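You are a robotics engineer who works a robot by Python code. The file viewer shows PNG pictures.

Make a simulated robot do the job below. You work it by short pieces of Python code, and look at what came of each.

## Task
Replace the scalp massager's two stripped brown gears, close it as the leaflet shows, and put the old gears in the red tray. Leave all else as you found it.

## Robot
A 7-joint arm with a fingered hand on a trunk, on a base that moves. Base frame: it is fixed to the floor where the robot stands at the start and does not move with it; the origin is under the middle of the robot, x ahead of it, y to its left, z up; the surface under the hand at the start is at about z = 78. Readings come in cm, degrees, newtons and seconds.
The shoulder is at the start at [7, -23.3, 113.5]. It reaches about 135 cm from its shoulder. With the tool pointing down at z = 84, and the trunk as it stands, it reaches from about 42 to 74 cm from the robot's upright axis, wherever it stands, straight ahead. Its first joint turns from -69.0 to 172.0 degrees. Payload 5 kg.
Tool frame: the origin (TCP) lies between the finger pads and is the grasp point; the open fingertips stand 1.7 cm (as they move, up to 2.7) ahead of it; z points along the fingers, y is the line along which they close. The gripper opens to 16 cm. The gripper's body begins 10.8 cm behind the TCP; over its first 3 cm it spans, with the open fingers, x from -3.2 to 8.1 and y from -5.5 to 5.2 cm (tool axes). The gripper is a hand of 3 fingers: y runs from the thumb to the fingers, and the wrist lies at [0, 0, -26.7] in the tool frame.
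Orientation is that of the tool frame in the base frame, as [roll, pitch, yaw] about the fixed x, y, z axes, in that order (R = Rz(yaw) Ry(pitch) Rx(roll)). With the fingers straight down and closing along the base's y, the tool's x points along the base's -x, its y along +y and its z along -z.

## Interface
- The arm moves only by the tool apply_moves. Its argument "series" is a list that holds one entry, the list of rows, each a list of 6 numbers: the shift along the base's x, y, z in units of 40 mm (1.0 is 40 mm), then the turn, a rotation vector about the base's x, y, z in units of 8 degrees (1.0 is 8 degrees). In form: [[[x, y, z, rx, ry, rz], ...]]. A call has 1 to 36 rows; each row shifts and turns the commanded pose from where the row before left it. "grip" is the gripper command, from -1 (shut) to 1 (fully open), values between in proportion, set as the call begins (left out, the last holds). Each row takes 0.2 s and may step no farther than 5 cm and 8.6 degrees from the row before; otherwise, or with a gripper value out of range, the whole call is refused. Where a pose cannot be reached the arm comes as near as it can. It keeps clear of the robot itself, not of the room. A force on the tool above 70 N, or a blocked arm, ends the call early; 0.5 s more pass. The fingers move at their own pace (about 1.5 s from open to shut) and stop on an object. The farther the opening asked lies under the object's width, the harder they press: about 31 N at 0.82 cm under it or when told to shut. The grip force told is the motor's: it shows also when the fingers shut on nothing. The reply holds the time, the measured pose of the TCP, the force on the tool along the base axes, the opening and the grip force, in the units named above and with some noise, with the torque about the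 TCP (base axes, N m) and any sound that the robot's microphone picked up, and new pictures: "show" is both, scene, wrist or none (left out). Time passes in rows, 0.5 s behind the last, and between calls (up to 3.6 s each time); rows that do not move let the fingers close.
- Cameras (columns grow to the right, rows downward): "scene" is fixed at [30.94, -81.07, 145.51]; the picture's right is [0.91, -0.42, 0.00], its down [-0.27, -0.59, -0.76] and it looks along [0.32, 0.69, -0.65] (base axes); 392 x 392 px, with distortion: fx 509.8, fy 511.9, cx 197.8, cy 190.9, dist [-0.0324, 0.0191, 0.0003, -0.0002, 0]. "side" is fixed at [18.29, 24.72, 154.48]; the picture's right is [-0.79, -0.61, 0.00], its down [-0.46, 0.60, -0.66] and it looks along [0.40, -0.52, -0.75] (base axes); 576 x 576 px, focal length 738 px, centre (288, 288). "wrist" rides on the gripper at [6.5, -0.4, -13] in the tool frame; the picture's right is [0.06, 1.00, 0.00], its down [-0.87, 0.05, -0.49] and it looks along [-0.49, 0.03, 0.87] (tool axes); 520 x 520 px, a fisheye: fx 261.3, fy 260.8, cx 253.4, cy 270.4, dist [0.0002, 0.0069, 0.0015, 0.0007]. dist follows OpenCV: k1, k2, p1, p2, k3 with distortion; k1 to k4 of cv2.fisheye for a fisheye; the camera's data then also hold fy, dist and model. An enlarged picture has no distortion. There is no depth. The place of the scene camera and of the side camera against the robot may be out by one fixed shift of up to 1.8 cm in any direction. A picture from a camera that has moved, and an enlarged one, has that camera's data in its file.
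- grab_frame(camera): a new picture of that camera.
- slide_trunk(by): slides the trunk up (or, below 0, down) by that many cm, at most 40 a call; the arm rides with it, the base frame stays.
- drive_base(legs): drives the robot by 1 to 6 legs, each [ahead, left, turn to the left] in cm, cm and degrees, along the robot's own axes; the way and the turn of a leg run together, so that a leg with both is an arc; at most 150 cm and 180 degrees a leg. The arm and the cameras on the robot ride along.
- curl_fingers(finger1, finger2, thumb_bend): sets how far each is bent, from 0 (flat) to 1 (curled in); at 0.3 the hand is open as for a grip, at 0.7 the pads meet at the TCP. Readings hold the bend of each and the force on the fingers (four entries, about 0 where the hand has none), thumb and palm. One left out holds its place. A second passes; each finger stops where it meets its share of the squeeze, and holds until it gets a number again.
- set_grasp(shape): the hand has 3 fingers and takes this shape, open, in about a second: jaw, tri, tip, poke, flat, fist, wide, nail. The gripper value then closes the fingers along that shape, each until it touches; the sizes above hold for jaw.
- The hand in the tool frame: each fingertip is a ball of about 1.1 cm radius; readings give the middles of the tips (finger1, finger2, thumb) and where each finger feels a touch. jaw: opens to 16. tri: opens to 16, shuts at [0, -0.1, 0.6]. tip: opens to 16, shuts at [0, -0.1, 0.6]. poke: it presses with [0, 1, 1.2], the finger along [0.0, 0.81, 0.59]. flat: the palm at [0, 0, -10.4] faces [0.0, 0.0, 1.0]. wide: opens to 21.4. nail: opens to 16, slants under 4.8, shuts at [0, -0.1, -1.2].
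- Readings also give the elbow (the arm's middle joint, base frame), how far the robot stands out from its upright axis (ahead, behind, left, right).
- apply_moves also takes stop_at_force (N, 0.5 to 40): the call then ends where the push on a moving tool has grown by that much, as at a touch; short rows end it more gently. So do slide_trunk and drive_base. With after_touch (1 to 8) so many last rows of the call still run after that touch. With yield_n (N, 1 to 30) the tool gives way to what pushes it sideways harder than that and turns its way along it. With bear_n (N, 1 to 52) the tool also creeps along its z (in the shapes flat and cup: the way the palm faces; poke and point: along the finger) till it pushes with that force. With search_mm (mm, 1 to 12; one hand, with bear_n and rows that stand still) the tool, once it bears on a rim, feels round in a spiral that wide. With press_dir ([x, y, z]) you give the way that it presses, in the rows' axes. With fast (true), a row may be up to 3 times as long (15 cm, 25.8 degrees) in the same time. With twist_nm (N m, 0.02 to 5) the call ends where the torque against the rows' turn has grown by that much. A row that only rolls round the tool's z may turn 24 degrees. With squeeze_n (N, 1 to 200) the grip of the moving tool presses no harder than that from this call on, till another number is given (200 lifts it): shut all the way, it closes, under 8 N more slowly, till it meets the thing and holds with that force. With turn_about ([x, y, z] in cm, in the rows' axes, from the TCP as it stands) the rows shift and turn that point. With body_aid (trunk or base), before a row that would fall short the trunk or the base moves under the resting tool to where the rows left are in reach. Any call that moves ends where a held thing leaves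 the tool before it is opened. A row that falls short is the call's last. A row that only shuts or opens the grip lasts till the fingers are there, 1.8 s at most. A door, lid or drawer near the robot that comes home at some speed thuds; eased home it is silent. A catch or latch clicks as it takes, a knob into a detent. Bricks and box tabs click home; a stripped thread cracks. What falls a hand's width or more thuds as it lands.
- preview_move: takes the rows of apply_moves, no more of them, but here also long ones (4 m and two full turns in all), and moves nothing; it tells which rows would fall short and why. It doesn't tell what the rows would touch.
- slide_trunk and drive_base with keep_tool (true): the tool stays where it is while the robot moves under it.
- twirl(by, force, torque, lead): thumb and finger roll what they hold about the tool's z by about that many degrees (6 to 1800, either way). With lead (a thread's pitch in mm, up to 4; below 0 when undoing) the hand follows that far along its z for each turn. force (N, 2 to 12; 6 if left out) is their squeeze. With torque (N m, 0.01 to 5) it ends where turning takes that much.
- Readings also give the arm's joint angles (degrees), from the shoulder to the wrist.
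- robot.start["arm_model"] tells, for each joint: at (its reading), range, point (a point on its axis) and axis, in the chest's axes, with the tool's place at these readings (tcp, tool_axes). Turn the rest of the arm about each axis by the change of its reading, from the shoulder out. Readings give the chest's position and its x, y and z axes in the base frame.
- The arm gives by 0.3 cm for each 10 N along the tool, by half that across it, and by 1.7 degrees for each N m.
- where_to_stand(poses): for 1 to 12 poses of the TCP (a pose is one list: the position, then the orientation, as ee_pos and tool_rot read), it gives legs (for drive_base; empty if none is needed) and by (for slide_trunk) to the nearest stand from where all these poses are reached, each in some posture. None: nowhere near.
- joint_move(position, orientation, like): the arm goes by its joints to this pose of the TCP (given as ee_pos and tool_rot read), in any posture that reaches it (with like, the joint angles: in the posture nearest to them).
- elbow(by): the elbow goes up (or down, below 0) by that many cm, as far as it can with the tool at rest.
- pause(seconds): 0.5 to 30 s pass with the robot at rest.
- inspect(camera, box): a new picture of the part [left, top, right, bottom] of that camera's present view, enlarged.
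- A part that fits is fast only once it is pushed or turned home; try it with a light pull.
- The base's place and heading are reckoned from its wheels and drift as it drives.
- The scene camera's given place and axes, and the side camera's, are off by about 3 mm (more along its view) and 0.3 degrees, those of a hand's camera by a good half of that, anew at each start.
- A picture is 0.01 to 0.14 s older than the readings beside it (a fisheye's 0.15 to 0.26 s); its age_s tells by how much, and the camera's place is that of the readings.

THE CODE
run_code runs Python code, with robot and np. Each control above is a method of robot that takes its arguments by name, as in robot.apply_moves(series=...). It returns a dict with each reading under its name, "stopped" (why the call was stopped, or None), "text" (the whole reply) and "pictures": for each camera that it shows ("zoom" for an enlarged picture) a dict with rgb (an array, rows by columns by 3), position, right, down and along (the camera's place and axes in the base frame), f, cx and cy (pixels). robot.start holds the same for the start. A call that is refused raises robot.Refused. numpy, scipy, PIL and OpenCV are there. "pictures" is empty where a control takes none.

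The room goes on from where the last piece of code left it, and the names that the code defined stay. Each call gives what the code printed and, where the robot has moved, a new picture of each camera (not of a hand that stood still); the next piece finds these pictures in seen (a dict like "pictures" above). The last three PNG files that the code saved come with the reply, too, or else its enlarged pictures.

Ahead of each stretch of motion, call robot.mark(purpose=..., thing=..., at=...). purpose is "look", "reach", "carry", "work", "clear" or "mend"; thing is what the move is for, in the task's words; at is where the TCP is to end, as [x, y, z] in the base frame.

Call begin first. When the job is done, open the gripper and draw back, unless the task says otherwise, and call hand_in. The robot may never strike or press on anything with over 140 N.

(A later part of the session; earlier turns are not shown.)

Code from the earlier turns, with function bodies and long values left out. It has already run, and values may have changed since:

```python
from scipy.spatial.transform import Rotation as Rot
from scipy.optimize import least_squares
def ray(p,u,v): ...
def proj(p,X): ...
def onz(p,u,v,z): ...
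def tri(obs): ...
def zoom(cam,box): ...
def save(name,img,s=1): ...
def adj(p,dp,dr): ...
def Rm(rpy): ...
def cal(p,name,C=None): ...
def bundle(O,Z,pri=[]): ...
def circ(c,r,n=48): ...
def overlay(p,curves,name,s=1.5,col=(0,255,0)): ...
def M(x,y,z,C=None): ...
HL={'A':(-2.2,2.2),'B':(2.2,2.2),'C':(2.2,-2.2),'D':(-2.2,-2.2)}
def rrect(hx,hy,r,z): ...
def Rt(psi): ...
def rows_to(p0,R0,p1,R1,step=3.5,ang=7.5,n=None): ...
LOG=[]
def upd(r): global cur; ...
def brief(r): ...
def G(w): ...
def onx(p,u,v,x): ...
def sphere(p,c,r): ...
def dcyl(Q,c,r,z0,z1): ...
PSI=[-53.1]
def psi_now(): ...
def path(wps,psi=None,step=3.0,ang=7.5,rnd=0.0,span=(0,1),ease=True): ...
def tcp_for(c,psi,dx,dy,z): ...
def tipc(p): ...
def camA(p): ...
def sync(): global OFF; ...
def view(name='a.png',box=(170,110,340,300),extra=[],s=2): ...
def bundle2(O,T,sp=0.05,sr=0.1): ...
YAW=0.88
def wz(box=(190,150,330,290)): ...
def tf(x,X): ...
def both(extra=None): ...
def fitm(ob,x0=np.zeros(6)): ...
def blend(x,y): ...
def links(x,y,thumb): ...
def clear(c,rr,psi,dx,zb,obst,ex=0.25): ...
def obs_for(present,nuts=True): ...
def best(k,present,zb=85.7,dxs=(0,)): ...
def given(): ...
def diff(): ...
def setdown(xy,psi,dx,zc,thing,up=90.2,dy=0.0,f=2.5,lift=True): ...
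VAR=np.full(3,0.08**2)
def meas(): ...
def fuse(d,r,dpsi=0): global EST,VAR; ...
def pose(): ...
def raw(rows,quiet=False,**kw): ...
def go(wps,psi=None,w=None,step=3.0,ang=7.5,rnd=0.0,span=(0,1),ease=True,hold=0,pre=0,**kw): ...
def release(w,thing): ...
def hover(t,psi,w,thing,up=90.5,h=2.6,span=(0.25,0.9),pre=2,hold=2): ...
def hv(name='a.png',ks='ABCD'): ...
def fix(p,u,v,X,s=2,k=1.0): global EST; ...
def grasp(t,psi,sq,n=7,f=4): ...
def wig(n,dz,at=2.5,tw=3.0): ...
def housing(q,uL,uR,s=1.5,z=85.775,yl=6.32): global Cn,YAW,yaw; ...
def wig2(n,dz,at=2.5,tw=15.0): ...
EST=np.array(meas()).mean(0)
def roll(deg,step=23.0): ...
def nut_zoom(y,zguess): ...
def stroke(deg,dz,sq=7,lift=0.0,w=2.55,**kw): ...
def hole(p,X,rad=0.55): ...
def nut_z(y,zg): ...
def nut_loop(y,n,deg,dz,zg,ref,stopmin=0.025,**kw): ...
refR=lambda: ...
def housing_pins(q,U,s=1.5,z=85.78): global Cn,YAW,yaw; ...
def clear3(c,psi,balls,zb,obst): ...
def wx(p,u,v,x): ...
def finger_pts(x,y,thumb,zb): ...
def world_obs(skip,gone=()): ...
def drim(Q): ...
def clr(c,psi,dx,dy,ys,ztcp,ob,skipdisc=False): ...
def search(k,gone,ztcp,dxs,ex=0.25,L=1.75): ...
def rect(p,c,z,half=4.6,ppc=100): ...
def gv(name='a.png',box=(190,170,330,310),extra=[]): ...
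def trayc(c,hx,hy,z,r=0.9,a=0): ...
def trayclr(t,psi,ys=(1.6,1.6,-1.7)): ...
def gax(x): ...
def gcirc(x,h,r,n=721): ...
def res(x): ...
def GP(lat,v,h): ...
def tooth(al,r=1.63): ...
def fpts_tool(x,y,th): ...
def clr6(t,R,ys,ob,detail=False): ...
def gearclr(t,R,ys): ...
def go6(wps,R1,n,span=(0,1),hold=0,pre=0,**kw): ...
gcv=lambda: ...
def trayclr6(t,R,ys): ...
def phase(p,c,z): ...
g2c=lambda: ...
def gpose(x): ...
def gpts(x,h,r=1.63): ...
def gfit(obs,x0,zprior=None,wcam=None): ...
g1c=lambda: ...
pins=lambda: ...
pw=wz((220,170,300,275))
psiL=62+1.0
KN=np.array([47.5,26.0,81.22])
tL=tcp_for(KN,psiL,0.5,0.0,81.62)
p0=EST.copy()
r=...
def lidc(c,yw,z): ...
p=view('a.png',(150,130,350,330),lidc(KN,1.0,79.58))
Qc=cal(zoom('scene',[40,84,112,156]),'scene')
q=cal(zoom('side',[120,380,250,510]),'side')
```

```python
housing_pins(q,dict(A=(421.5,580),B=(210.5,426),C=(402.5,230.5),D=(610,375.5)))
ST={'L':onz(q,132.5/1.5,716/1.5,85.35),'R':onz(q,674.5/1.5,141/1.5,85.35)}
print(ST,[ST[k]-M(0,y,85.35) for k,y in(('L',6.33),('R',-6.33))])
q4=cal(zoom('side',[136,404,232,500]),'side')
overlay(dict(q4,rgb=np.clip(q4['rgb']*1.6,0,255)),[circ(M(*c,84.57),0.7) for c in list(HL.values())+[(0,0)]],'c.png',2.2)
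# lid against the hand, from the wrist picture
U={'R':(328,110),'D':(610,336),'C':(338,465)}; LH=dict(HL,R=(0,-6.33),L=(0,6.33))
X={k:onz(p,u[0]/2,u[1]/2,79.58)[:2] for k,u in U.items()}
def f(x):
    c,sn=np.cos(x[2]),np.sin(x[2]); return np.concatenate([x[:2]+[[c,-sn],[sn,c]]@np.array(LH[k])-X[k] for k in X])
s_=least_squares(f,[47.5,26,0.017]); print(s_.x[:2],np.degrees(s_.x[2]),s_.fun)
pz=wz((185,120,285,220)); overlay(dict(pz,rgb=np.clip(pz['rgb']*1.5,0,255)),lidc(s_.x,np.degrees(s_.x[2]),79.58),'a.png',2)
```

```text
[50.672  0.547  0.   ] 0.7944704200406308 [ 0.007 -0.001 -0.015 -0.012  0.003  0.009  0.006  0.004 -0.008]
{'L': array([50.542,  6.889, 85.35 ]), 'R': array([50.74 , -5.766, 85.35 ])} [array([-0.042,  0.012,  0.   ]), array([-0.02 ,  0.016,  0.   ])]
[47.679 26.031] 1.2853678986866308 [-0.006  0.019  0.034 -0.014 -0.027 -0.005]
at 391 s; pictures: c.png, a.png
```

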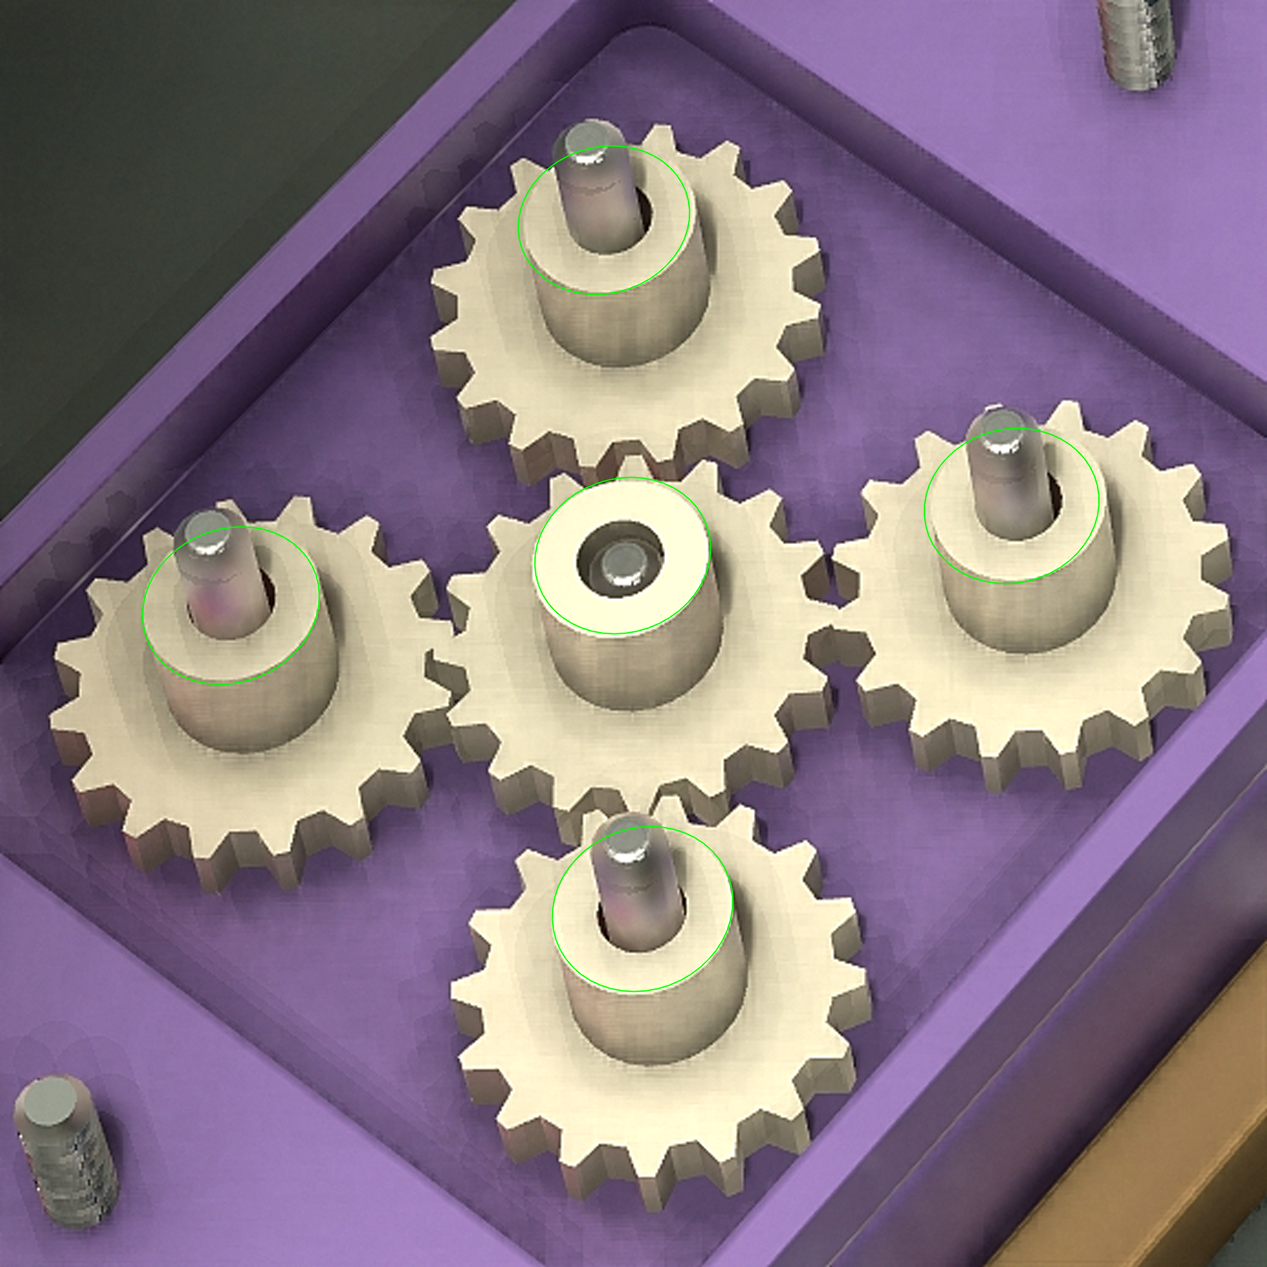

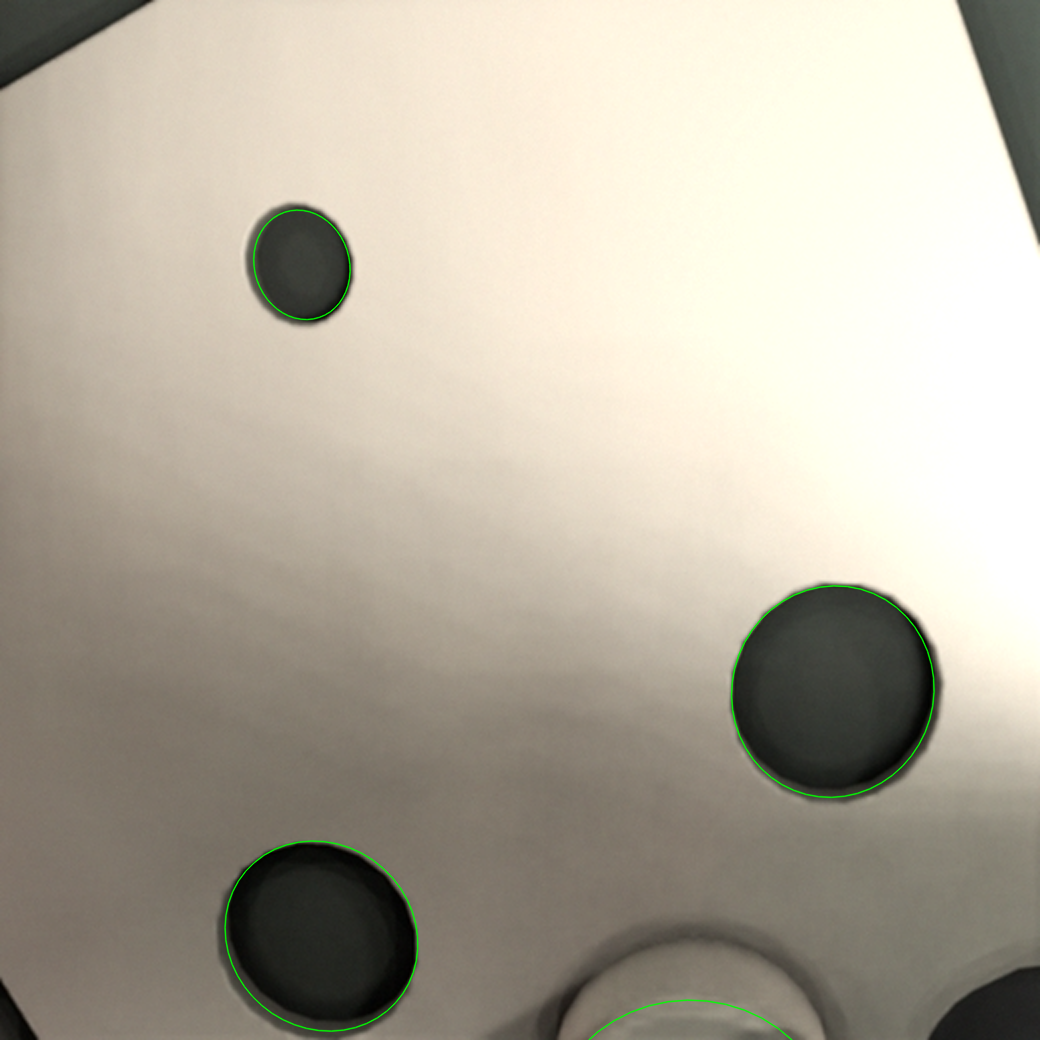

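```python
EST[:2]+=KN[:2]-s_.x[:2]; VAR[:2]=0.03**2; psiL=62+1.1; tL=tcp_for(KN,psiL,0.5,0.0,81.62)
r=upd(robot.curl_fingers(finger2=0.69))
r=go([tL+[0,0,1.5],tL],psiL,step=0.5,ease=False,span=(0,0.3),stop_at_force=2,hold=2,squeeze_n=5)
p=view('a.png',(150,130,350,330),lidc(KN,1.2,79.58))
```

```text
t 393.7 pos [48.17, 26.34, 81.66] rot [-179.9, 0.2, -116.6] F [0.2, -1.1, -0.9] T [0.01, -0.03, 0.01] w 3.2 ff 0.0 stop None
   tips [[1.44, 2.24, 0.56], [-1.47, 1.25, 0.64], [0.06, -2.31, 0.49]] ffs [0.0, 0.1, 0.0, 0.0, 0.1, 0.0] J [113.4, -8.1, -105.2, 112.5, -64.3, 14.3, 57.4]
   >> mean force: [-0.15, -0.08, -0.26]
   >> joints allow a turn about the tool's z of: [110.0, -220.0]
   pred [47.726 26.446 81.62 ] read-pred [ 0.444 -0.106  0.04 ] cam-pred [ 0.241 -0.093 -0.008] EST [47.811 26.421 81.627]
at 394 s; pictures: scene, wrist, side, a.png
```

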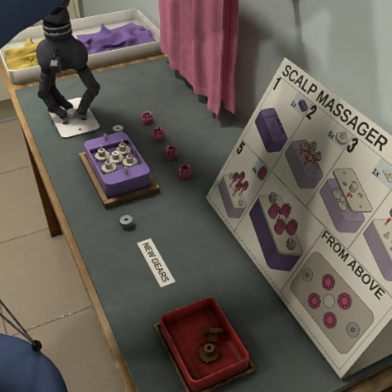

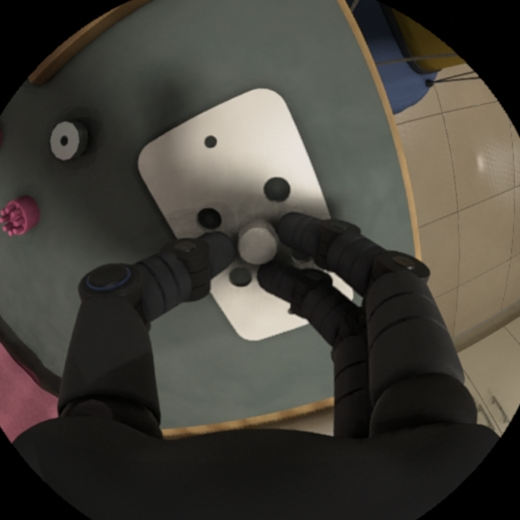

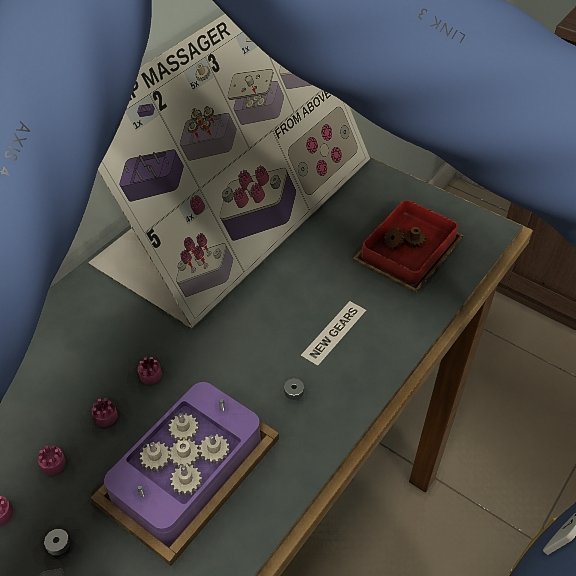

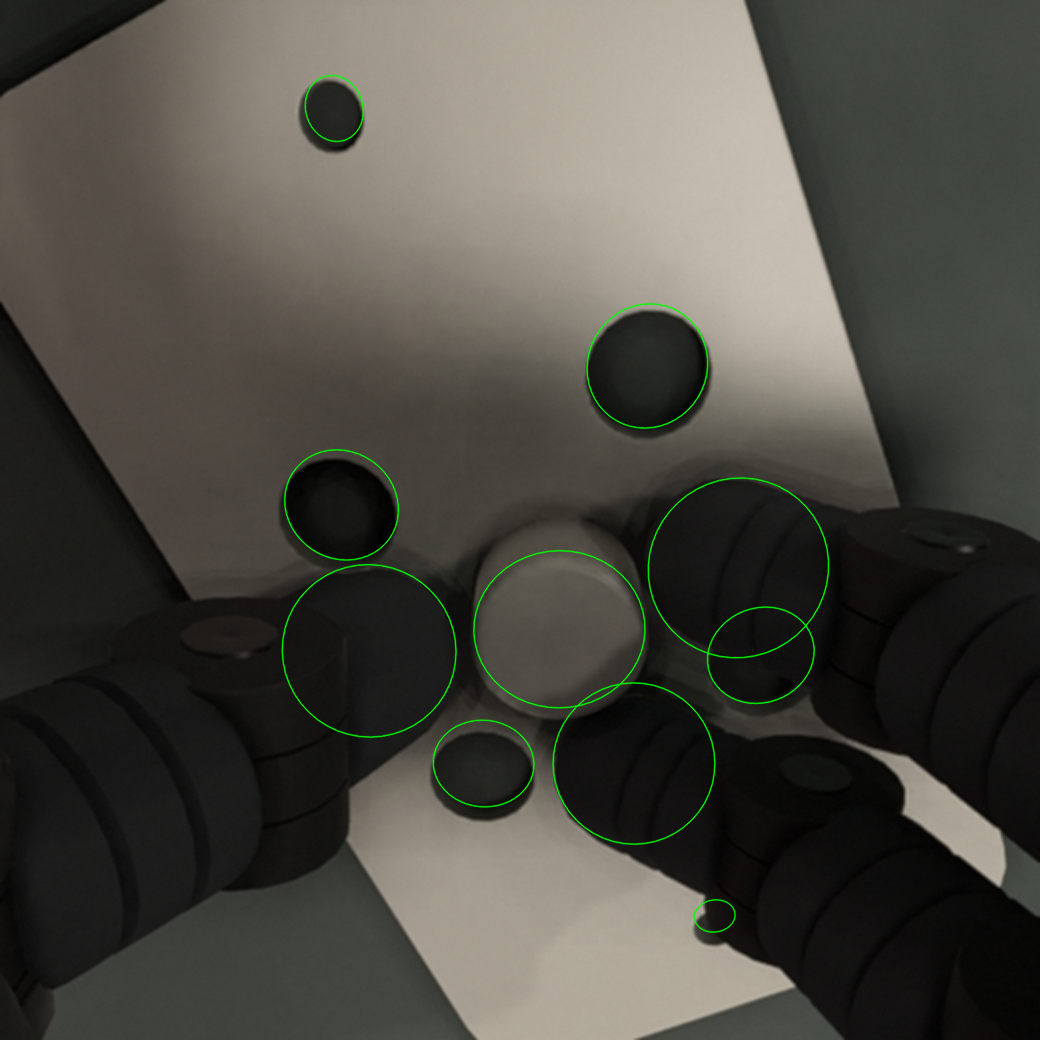

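```python
U={'R':(331.5,116),'D':(648,374),'C':(339,514),'B':(483,775)}
X={k:onz(p,u[0]/2,u[1]/2,79.58)[:2] for k,u in U.items()}
s_=least_squares(f,[47.5,26,0.017]); print(s_.x[:2],np.degrees(s_.x[2]),s_.fun)
_,Rn=pose(); kt=Rn.inv().apply(np.r_[s_.x[:2],81.0]-EST); print('knob in tool',kt,'psi rel',psi_now()-np.degrees(s_.x[2]))
obL=[((0,y),0.27,83.8,85.35) for y in(-6.32,6.32)]+[(c,0.27,82.8,85.72) for c in HL.values()]+[(c,0.7,82.8,84.57) for c in HL.values()]
for dx in (0.35,0.5,0.6):
  for psi in (58,60,62,64):
    R=Rt(psi+YAW); t=M(0,0,86.25)-R.apply([dx,0.08,0]); L_=2.05
    y1=0.08+np.sqrt(L_**2-(1.47-dx)**2); y2=0.08+np.sqrt(max(L_**2-(1.47+dx)**2,0.08)); y3=0.08-np.sqrt(2.1**2-dx*dx)
    print(dx,psi,np.round([y1,y2,y3],2),[a for a,b in clr6(t,R,(y1,y2,y3),obL)],[a for a,b in clr6(t,R,(y1+0.35,y2+0.7,y3-0.3),obL)])
```

```text
[47.561 26.093] 1.2590693747579491 [ 0.004  0.042  0.044  0.013 -0.02   0.015 -0.027 -0.07 ]
knob in tool [0.408 0.078 0.626] psi rel 62.14093062524203
0.35 58 [ 1.8   1.02 -1.99] [0.64, 0.4, -0.12] [0.55, 0.08, -0.28]
0.35 60 [ 1.8   1.02 -1.99] [0.71, 0.33, -0.05] [0.64, -0.01, -0.21]
0.35 62 [ 1.8   1.02 -1.99] [0.66, 0.26, 0.01] [0.73, -0.09, -0.13]
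0.35 64 [ 1.8   1.02 -1.99] [0.6, 0.18, 0.08] [0.72, -0.18, -0.05]
0.5 58 [ 1.89  0.65 -1.96] [0.48, 0.33, 0.01] [0.39, 0.35, -0.14]
0.5 60 [ 1.89  0.65 -1.96] [0.57, 0.4, 0.08] [0.48, 0.26, -0.06]
0.5 62 [ 1.89  0.65 -1.96] [0.66, 0.47, 0.15] [0.57, 0.18, 0.02]
0.5 64 [ 1.89  0.65 -1.96] [0.74, 0.46, 0.22] [0.67, 0.1, 0.1]
0.6 58 [ 1.94  0.36 -1.93] [0.38, 0.05, 0.11] [0.28, 0.54, -0.05]
0.6 60 [ 1.94  0.36 -1.93] [0.47, 0.11, 0.17] [0.37, 0.46, 0.03]
0.6 62 [ 1.94  0.36 -1.93] [0.56, 0.18, 0.24] [0.47, 0.38, 0.12]
0.6 64 [ 1.94  0.36 -1.93] [0.64, 0.24, 0.32] [0.56, 0.3, 0.2]
at 394 s; pictures: none, as the robot has not moved
```

```python
d=Rn.apply([-0.11,0.03,0]); r=raw([[d[0]/4,d[1]/4,0,0,0,1.5/8]],quiet=True); PSI[0]+=1.5
r=upd(robot.curl_fingers(finger1=0.74,finger2=0.76,thumb_bend=0.74)); brief(r)
robot.mark(purpose='carry',thing='lid',at=[50.9,1.0,86.25])
r=raw([[0]*6]*2+[[0,0,z/4,0,0,0] for z in (0.2,0.4,0.6)])
p=view('a.png',(150,130,350,330),[])
Qc=cal(zoom('scene',[40,80,112,152]),'scene'); save('b.png',Qc['rgb'],2.5)
```

```text
t 395.5 pos [48.07, 26.44, 81.59] rot [-179.7, 0.2, -115.3] F [0.6, -0.5, 1.7] T [-0.07, -0.05, 0.01] w 2.67 ff 2.0 stop None
   tips [[1.52, 1.87, 0.49], [-1.52, 0.19, 0.05], [0.05, -2.03, 0.54]] ffs [1.6, 0.1, 0.1, 0.0, 3.8, 0.1] J [113.6, -8.4, -105.3, 112.4, -64.3, 14.2, 56.2]
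   >> mean force: [-0.16, -0.32, 0.99]
   >> touch: [[1.09, 1.16, 0.56], -, [0.28, -1.75, 1.22]]
t 397.0 pos [47.95, 26.49, 82.83] rot [-179.8, 0.2, -115.3] F [0.3, -0.3, -0.9] T [0.01, -0.02, -0.02] w 2.68 ff 1.9 stop None
   tips [[1.52, 1.87, 0.49], [-1.43, 0.04, -0.14], [0.05, -2.03, 0.54]] ffs [1.8, 0.1, 0.0, 0.1, 1.8, 0.0] J [114.2, -8.0, -104.5, 112.5, -64.7, 15.1, 56.2]
   >> touch: [[1.1, 1.14, 0.64], -, [0.26, -0.98, 0.56]]
   >> joints allow a turn about the tool's z of: [120.0, -220.0]
   pred [47.866 26.517 82.796] read-pred [ 0.084 -0.027  0.034] cam-pred [ 0.084  0.062 -0.025] EST [47.888 26.522 82.798]
at 397 s; pictures: scene, wrist, side, a.png, b.png
```

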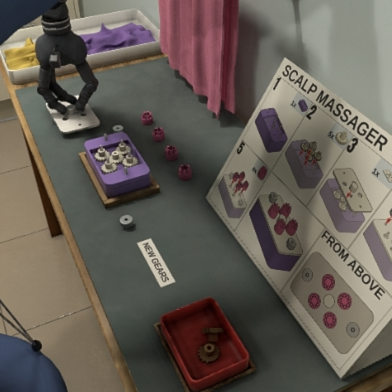

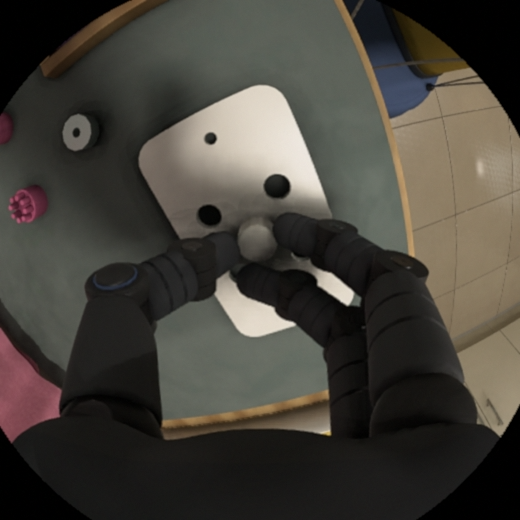

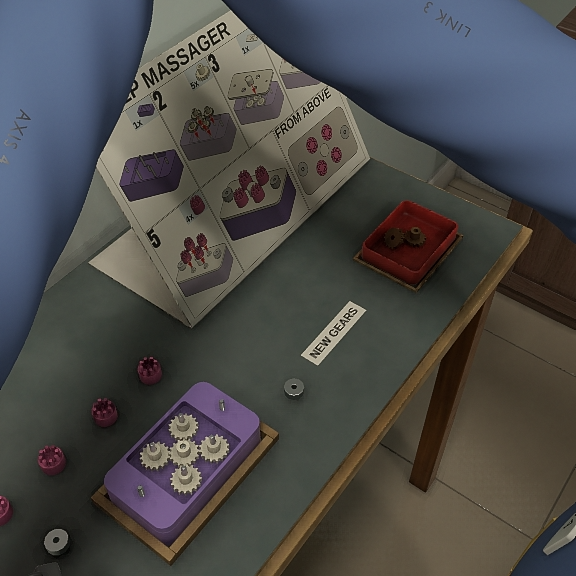

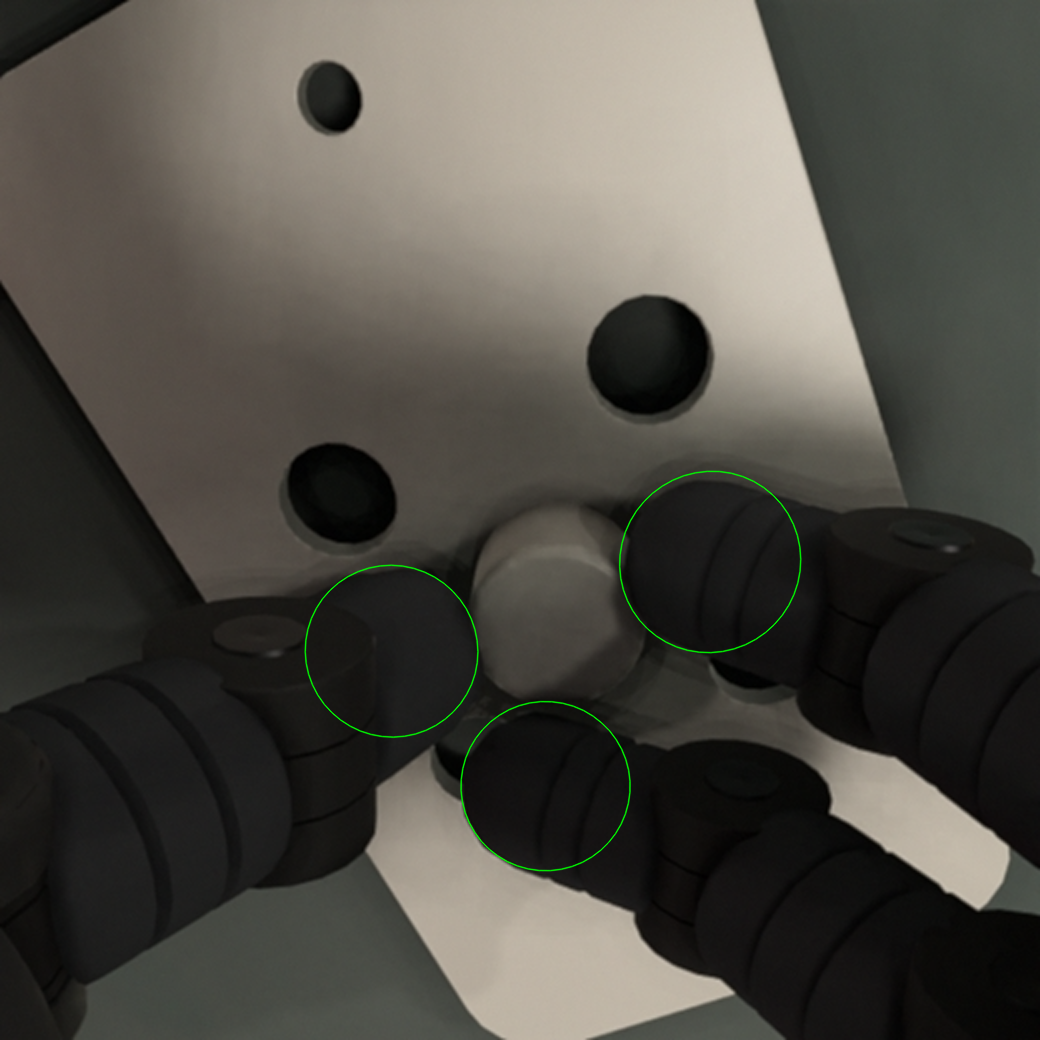

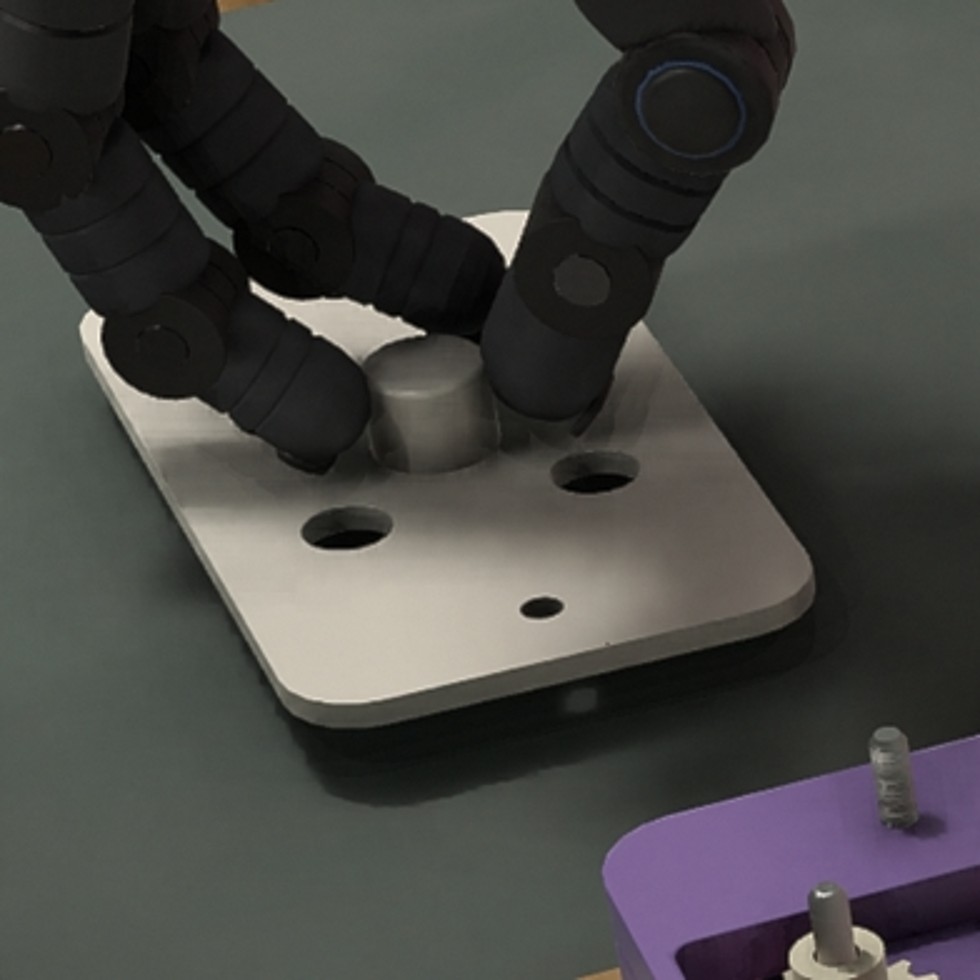

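```python
def lfit(obs,x0,wcam=None):
    def res(x):
        R=Rot.from_rotvec([x[3],x[4],0])*Rot.from_euler('z',x[5]); o=[]
        for p_,s,U in obs:
            off=np.r_[x[6:8],0] if p_ is wcam else 0
            for k,u in U.items():
                X=x[:3]+off+R.apply([0,0,1.64] if k=='K' else [*LH[k],0]); o+=list(proj(p_,X[None])[0]*s-u)
        return np.r_[o,x[6:8]*8,x[3:5]*60]
    b=least_squares(res,np.r_[x0,0,0,0.017,0,0]); x=b.x; _,Rn=pose()
    R=Rot.from_rotvec([x[3],x[4],0])*Rot.from_euler('z',x[5])
    print('lid top centre',x[:3],'rx,ry,yaw',np.degrees(x[3:6]),'camoff',x[6:8],'rms',np.sqrt(np.mean(b.fun**2)))
    ct=Rn.inv().apply(x[:3]+np.r_[x[6:8],0]-EST); print('in tool',ct)
    return x,R,ct,Rn.inv()*R
WU={'R':(330,97),'D':(650,359),'C':(338,498)}
xl,Rl,ct,Rrel=lfit([(p,2,WU),(Qc,2.5,{'R':(542,607),'D':(347,528),'C':(595,472)})],[47.5,26,80.8],p)
Rgoal=Rot.from_euler('z',0.85,degrees=True)*Rrel.inv(); print(Rgoal.as_euler('xyz',degrees=True))
```

```text
lid top centre [47.519 25.761 80.769] rx,ry,yaw [-2.19   1.269  2.386] camoff [0.032 0.209] rms 1.1233304914856672
in tool [0.65  0.077 2.026]
[-179.589    2.722 -116.83 ]
at 397 s; pictures: none, as the robot has not moved
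```

```python
psiP=psi_now()-1.5; tP=M(-0.02,0.01,0)-Rt(psiP).apply([ct[0],ct[1],0]); p0=EST.copy(); tP[2]=86.25
robot.mark(purpose='carry',thing='lid',at=list(tP))
r=go([[p0[0],p0[1],89.8],[tP[0],tP[1],89.8],[tP[0],tP[1],88.55]],psiP,step=2.2,rnd=2.5,span=(0.3,0.8),hold=2)
pw=wz((150,130,350,330)); overlay(pw,pins()+[M(0,y,85.35)[None] for y in(-6.33,6.33)],'a.png',2)
Qc=cal(zoom('scene',[76,116,166,206]),'scene'); save('c.png',np.clip(Qc['rgb']*1.2,0,255),2.8)
Qs=cal(zoom('side',[100,366,260,526]),'side'); save('b.png',np.clip(Qs['rgb']*1.3,0,255),2)
```

```text
t 400.8 pos [51.23, 0.95, 88.56] rot [-179.7, -0.4, -116.8] F [-0.3, 0.2, -0.3] T [0.04, -0.01, 0.02] w 2.68 ff 1.4 stop None
   tips [[1.52, 1.87, 0.49], [-1.52, -0.1, -0.1], [0.05, -2.03, 0.54]] ffs [1.7, 0.0, 0.1, 0.1, 1.8, 0.1] J [119.6, 19.6, -106.5, 131.7, -67.6, 16.8, 48.1]
   >> mean force: [0.09, -0.32, -1.32]
   >> touch: [[1.11, 1.05, 0.67], -, [0.25, -0.99, 0.47]]
   >> joints allow a turn about the tool's z of: [120.0, -220.0]
   pred [51.013  1.102 88.55 ] read-pred [ 0.217 -0.152  0.01 ] cam-pred [ 0.095 -0.141  0.082] EST [51.122  1.    88.582]
at 401 s; pictures: scene, wrist, side, a.png, c.png, b.png
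```

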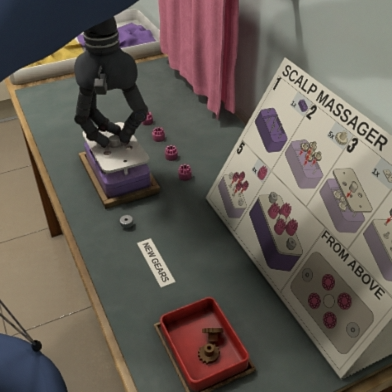

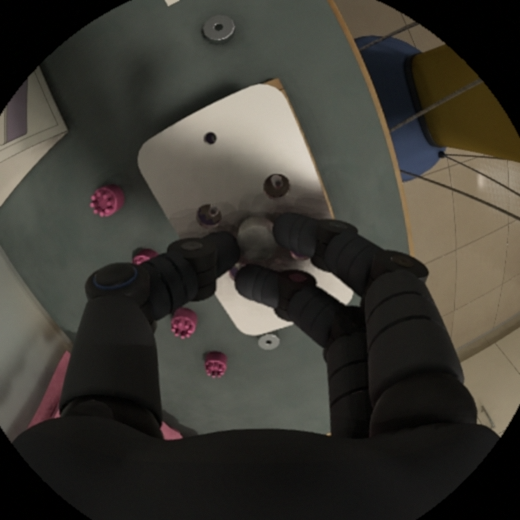

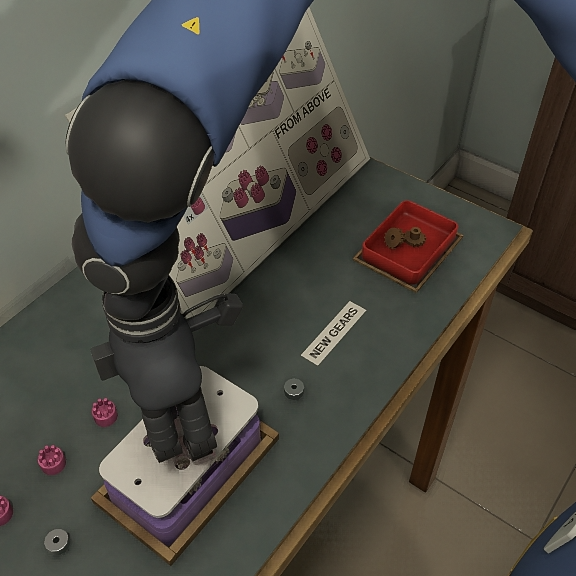

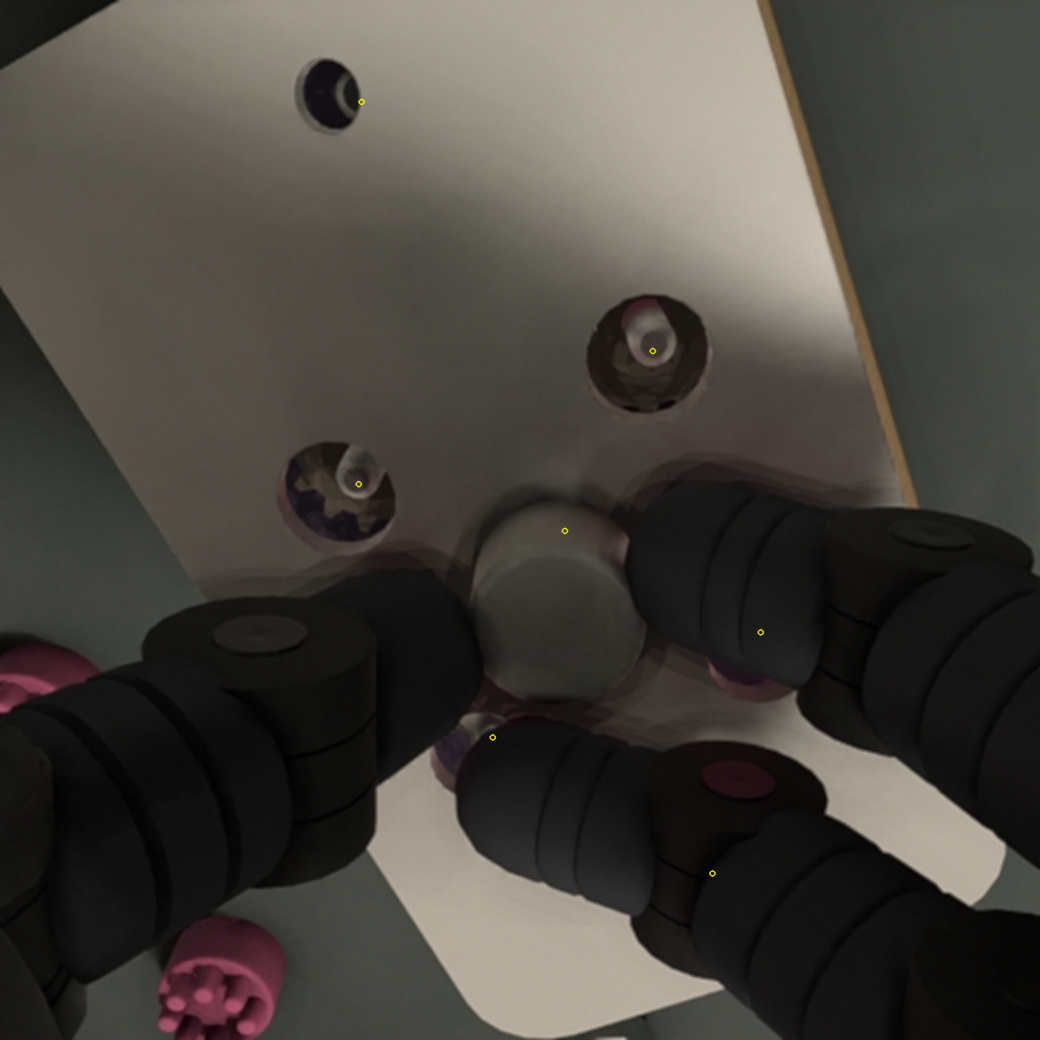

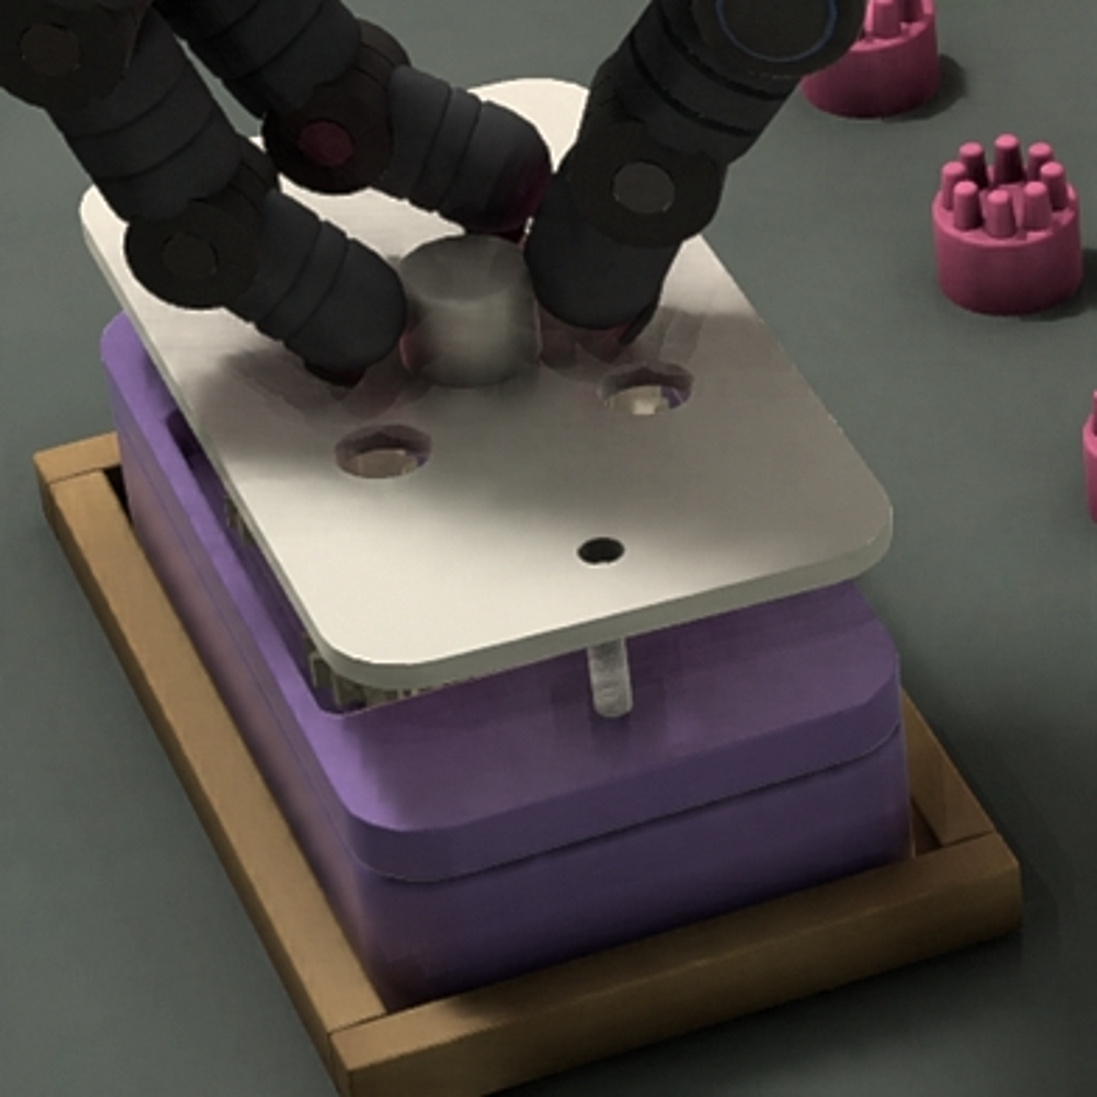

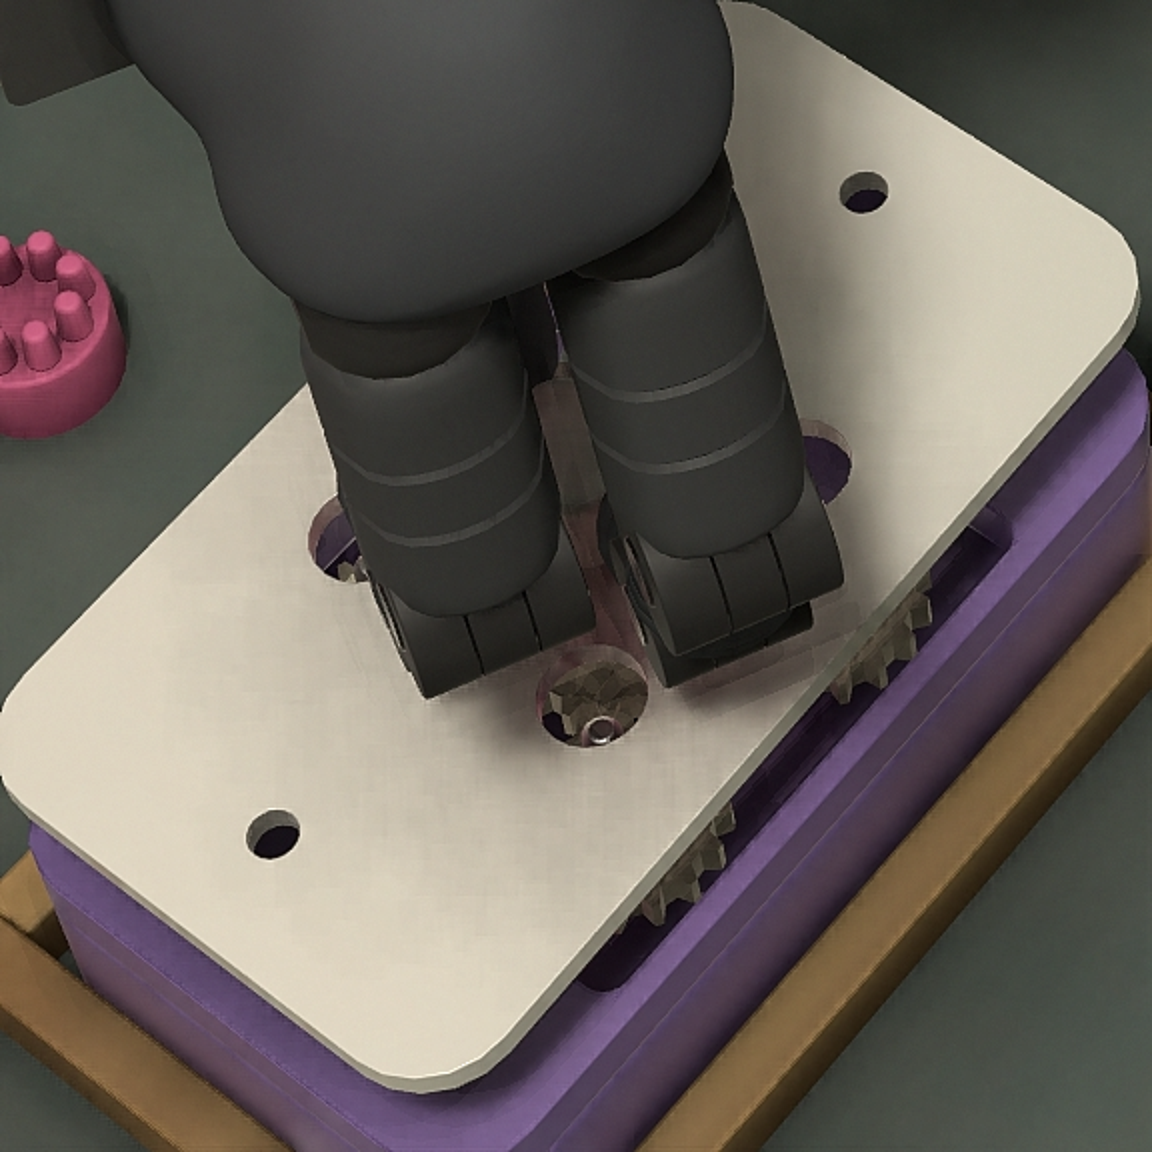

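```python
fix(pw,651,343,M(*HL['D'],85.78)); pw=wz((150,130,350,330))
WU={'R':(327.5,95),'D':(649,357),'C':(336,497.5)}
xl,Rl,ct,Rrel=lfit([(pw,2,WU),(Qc,2.8,{'R':(601,550),'D':(383.5,451),'C':(645,388)}),(Qs,2,{'R':(863.5,192),'L':(273,834),'A':(592,696)})],[50.7,0.5,86.55],pw)
for k,y in(('L',6.33),('R',-6.33)): print(k,xl[:3]+Rl.apply([0,y,-0.38])-ST[k])
```

```text
fix [0.014 0.105 0.   ]
lid top centre [50.727  0.523 86.664] rx,ry,yaw [-2.035  1.446  0.89 ] camoff [ 0.055 -0.01 ] rms 1.1494081015971354
in tool [0.675 0.058 1.923]
L [ 0.075 -0.054  0.712]
R [ 0.079 -0.05   1.156]
at 401 s; pictures: 634_zoom.png
```

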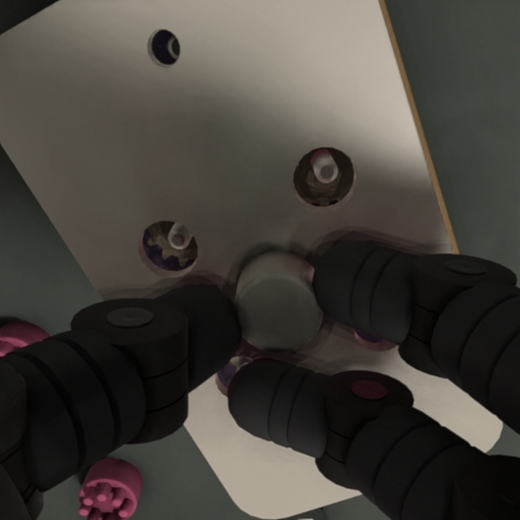

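```python
EST[:2]-=xl[6:8]
Rgoal=Rot.from_euler('z',0.88,degrees=True)*Rrel.inv(); cgoal=np.r_[(ST['L'][:2]+ST['R'][:2])/2+[0.015,-0.005],85.98]
tg=cgoal-Rgoal.apply(ct); print(EST,tg,Rgoal.as_euler('xyz',degrees=True))
r=go6([tg],Rgoal,4,span=(0,0.75),hold=2,stop_at_force=2)
pw=wz((150,130,350,330)); overlay(pw,pins()+[ST[k][None] for k in 'LR'],'a.png',2)
Qc=cal(zoom('scene',[76,116,166,206]),'scene'); save('c.png',np.clip(Qc['rgb']*1.2,0,255),2.8)
Qs=cal(zoom('side',[100,366,260,526]),'side'); save('b.png',np.clip(Qs['rgb']*1.3,0,255),2)
```

```text
[51.08   1.116 88.582] [50.96   1.08  87.927] [-179.326    2.068 -116.804]
t 402.1 pos [50.98, 1.12, 87.9] rot [-179.4, 2.2, -116.8] F [-0.4, 0.2, -0.3] T [-0.04, 0.02, 0.04] w 2.68 ff 2.0 stop None
   tips [[1.52, 1.87, 0.49], [-1.52, -0.1, -0.1], [0.05, -2.03, 0.54]] ffs [1.7, 0.1, 0.0, 0.0, 1.8, 0.0] J [118.8, 20.8, -106.5, 133.3, -66.6, 13.5, 48.7]
   >> mean force: [0.62, 0.14, -0.53]
   >> touch: [[1.1, 1.11, 0.58], -, [0.32, -1.03, 0.49]]
   >> joints allow a turn about the tool's z of: [120.0, -220.0]
   pred [50.96   1.08  87.927] read-pred [ 0.02   0.04  -0.027] cam-pred [ 0.124 -0.005 -0.041] EST [50.976  1.084 87.912]
at 402 s; pictures: scene, wrist, side, a.png, c.png, b.png
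```

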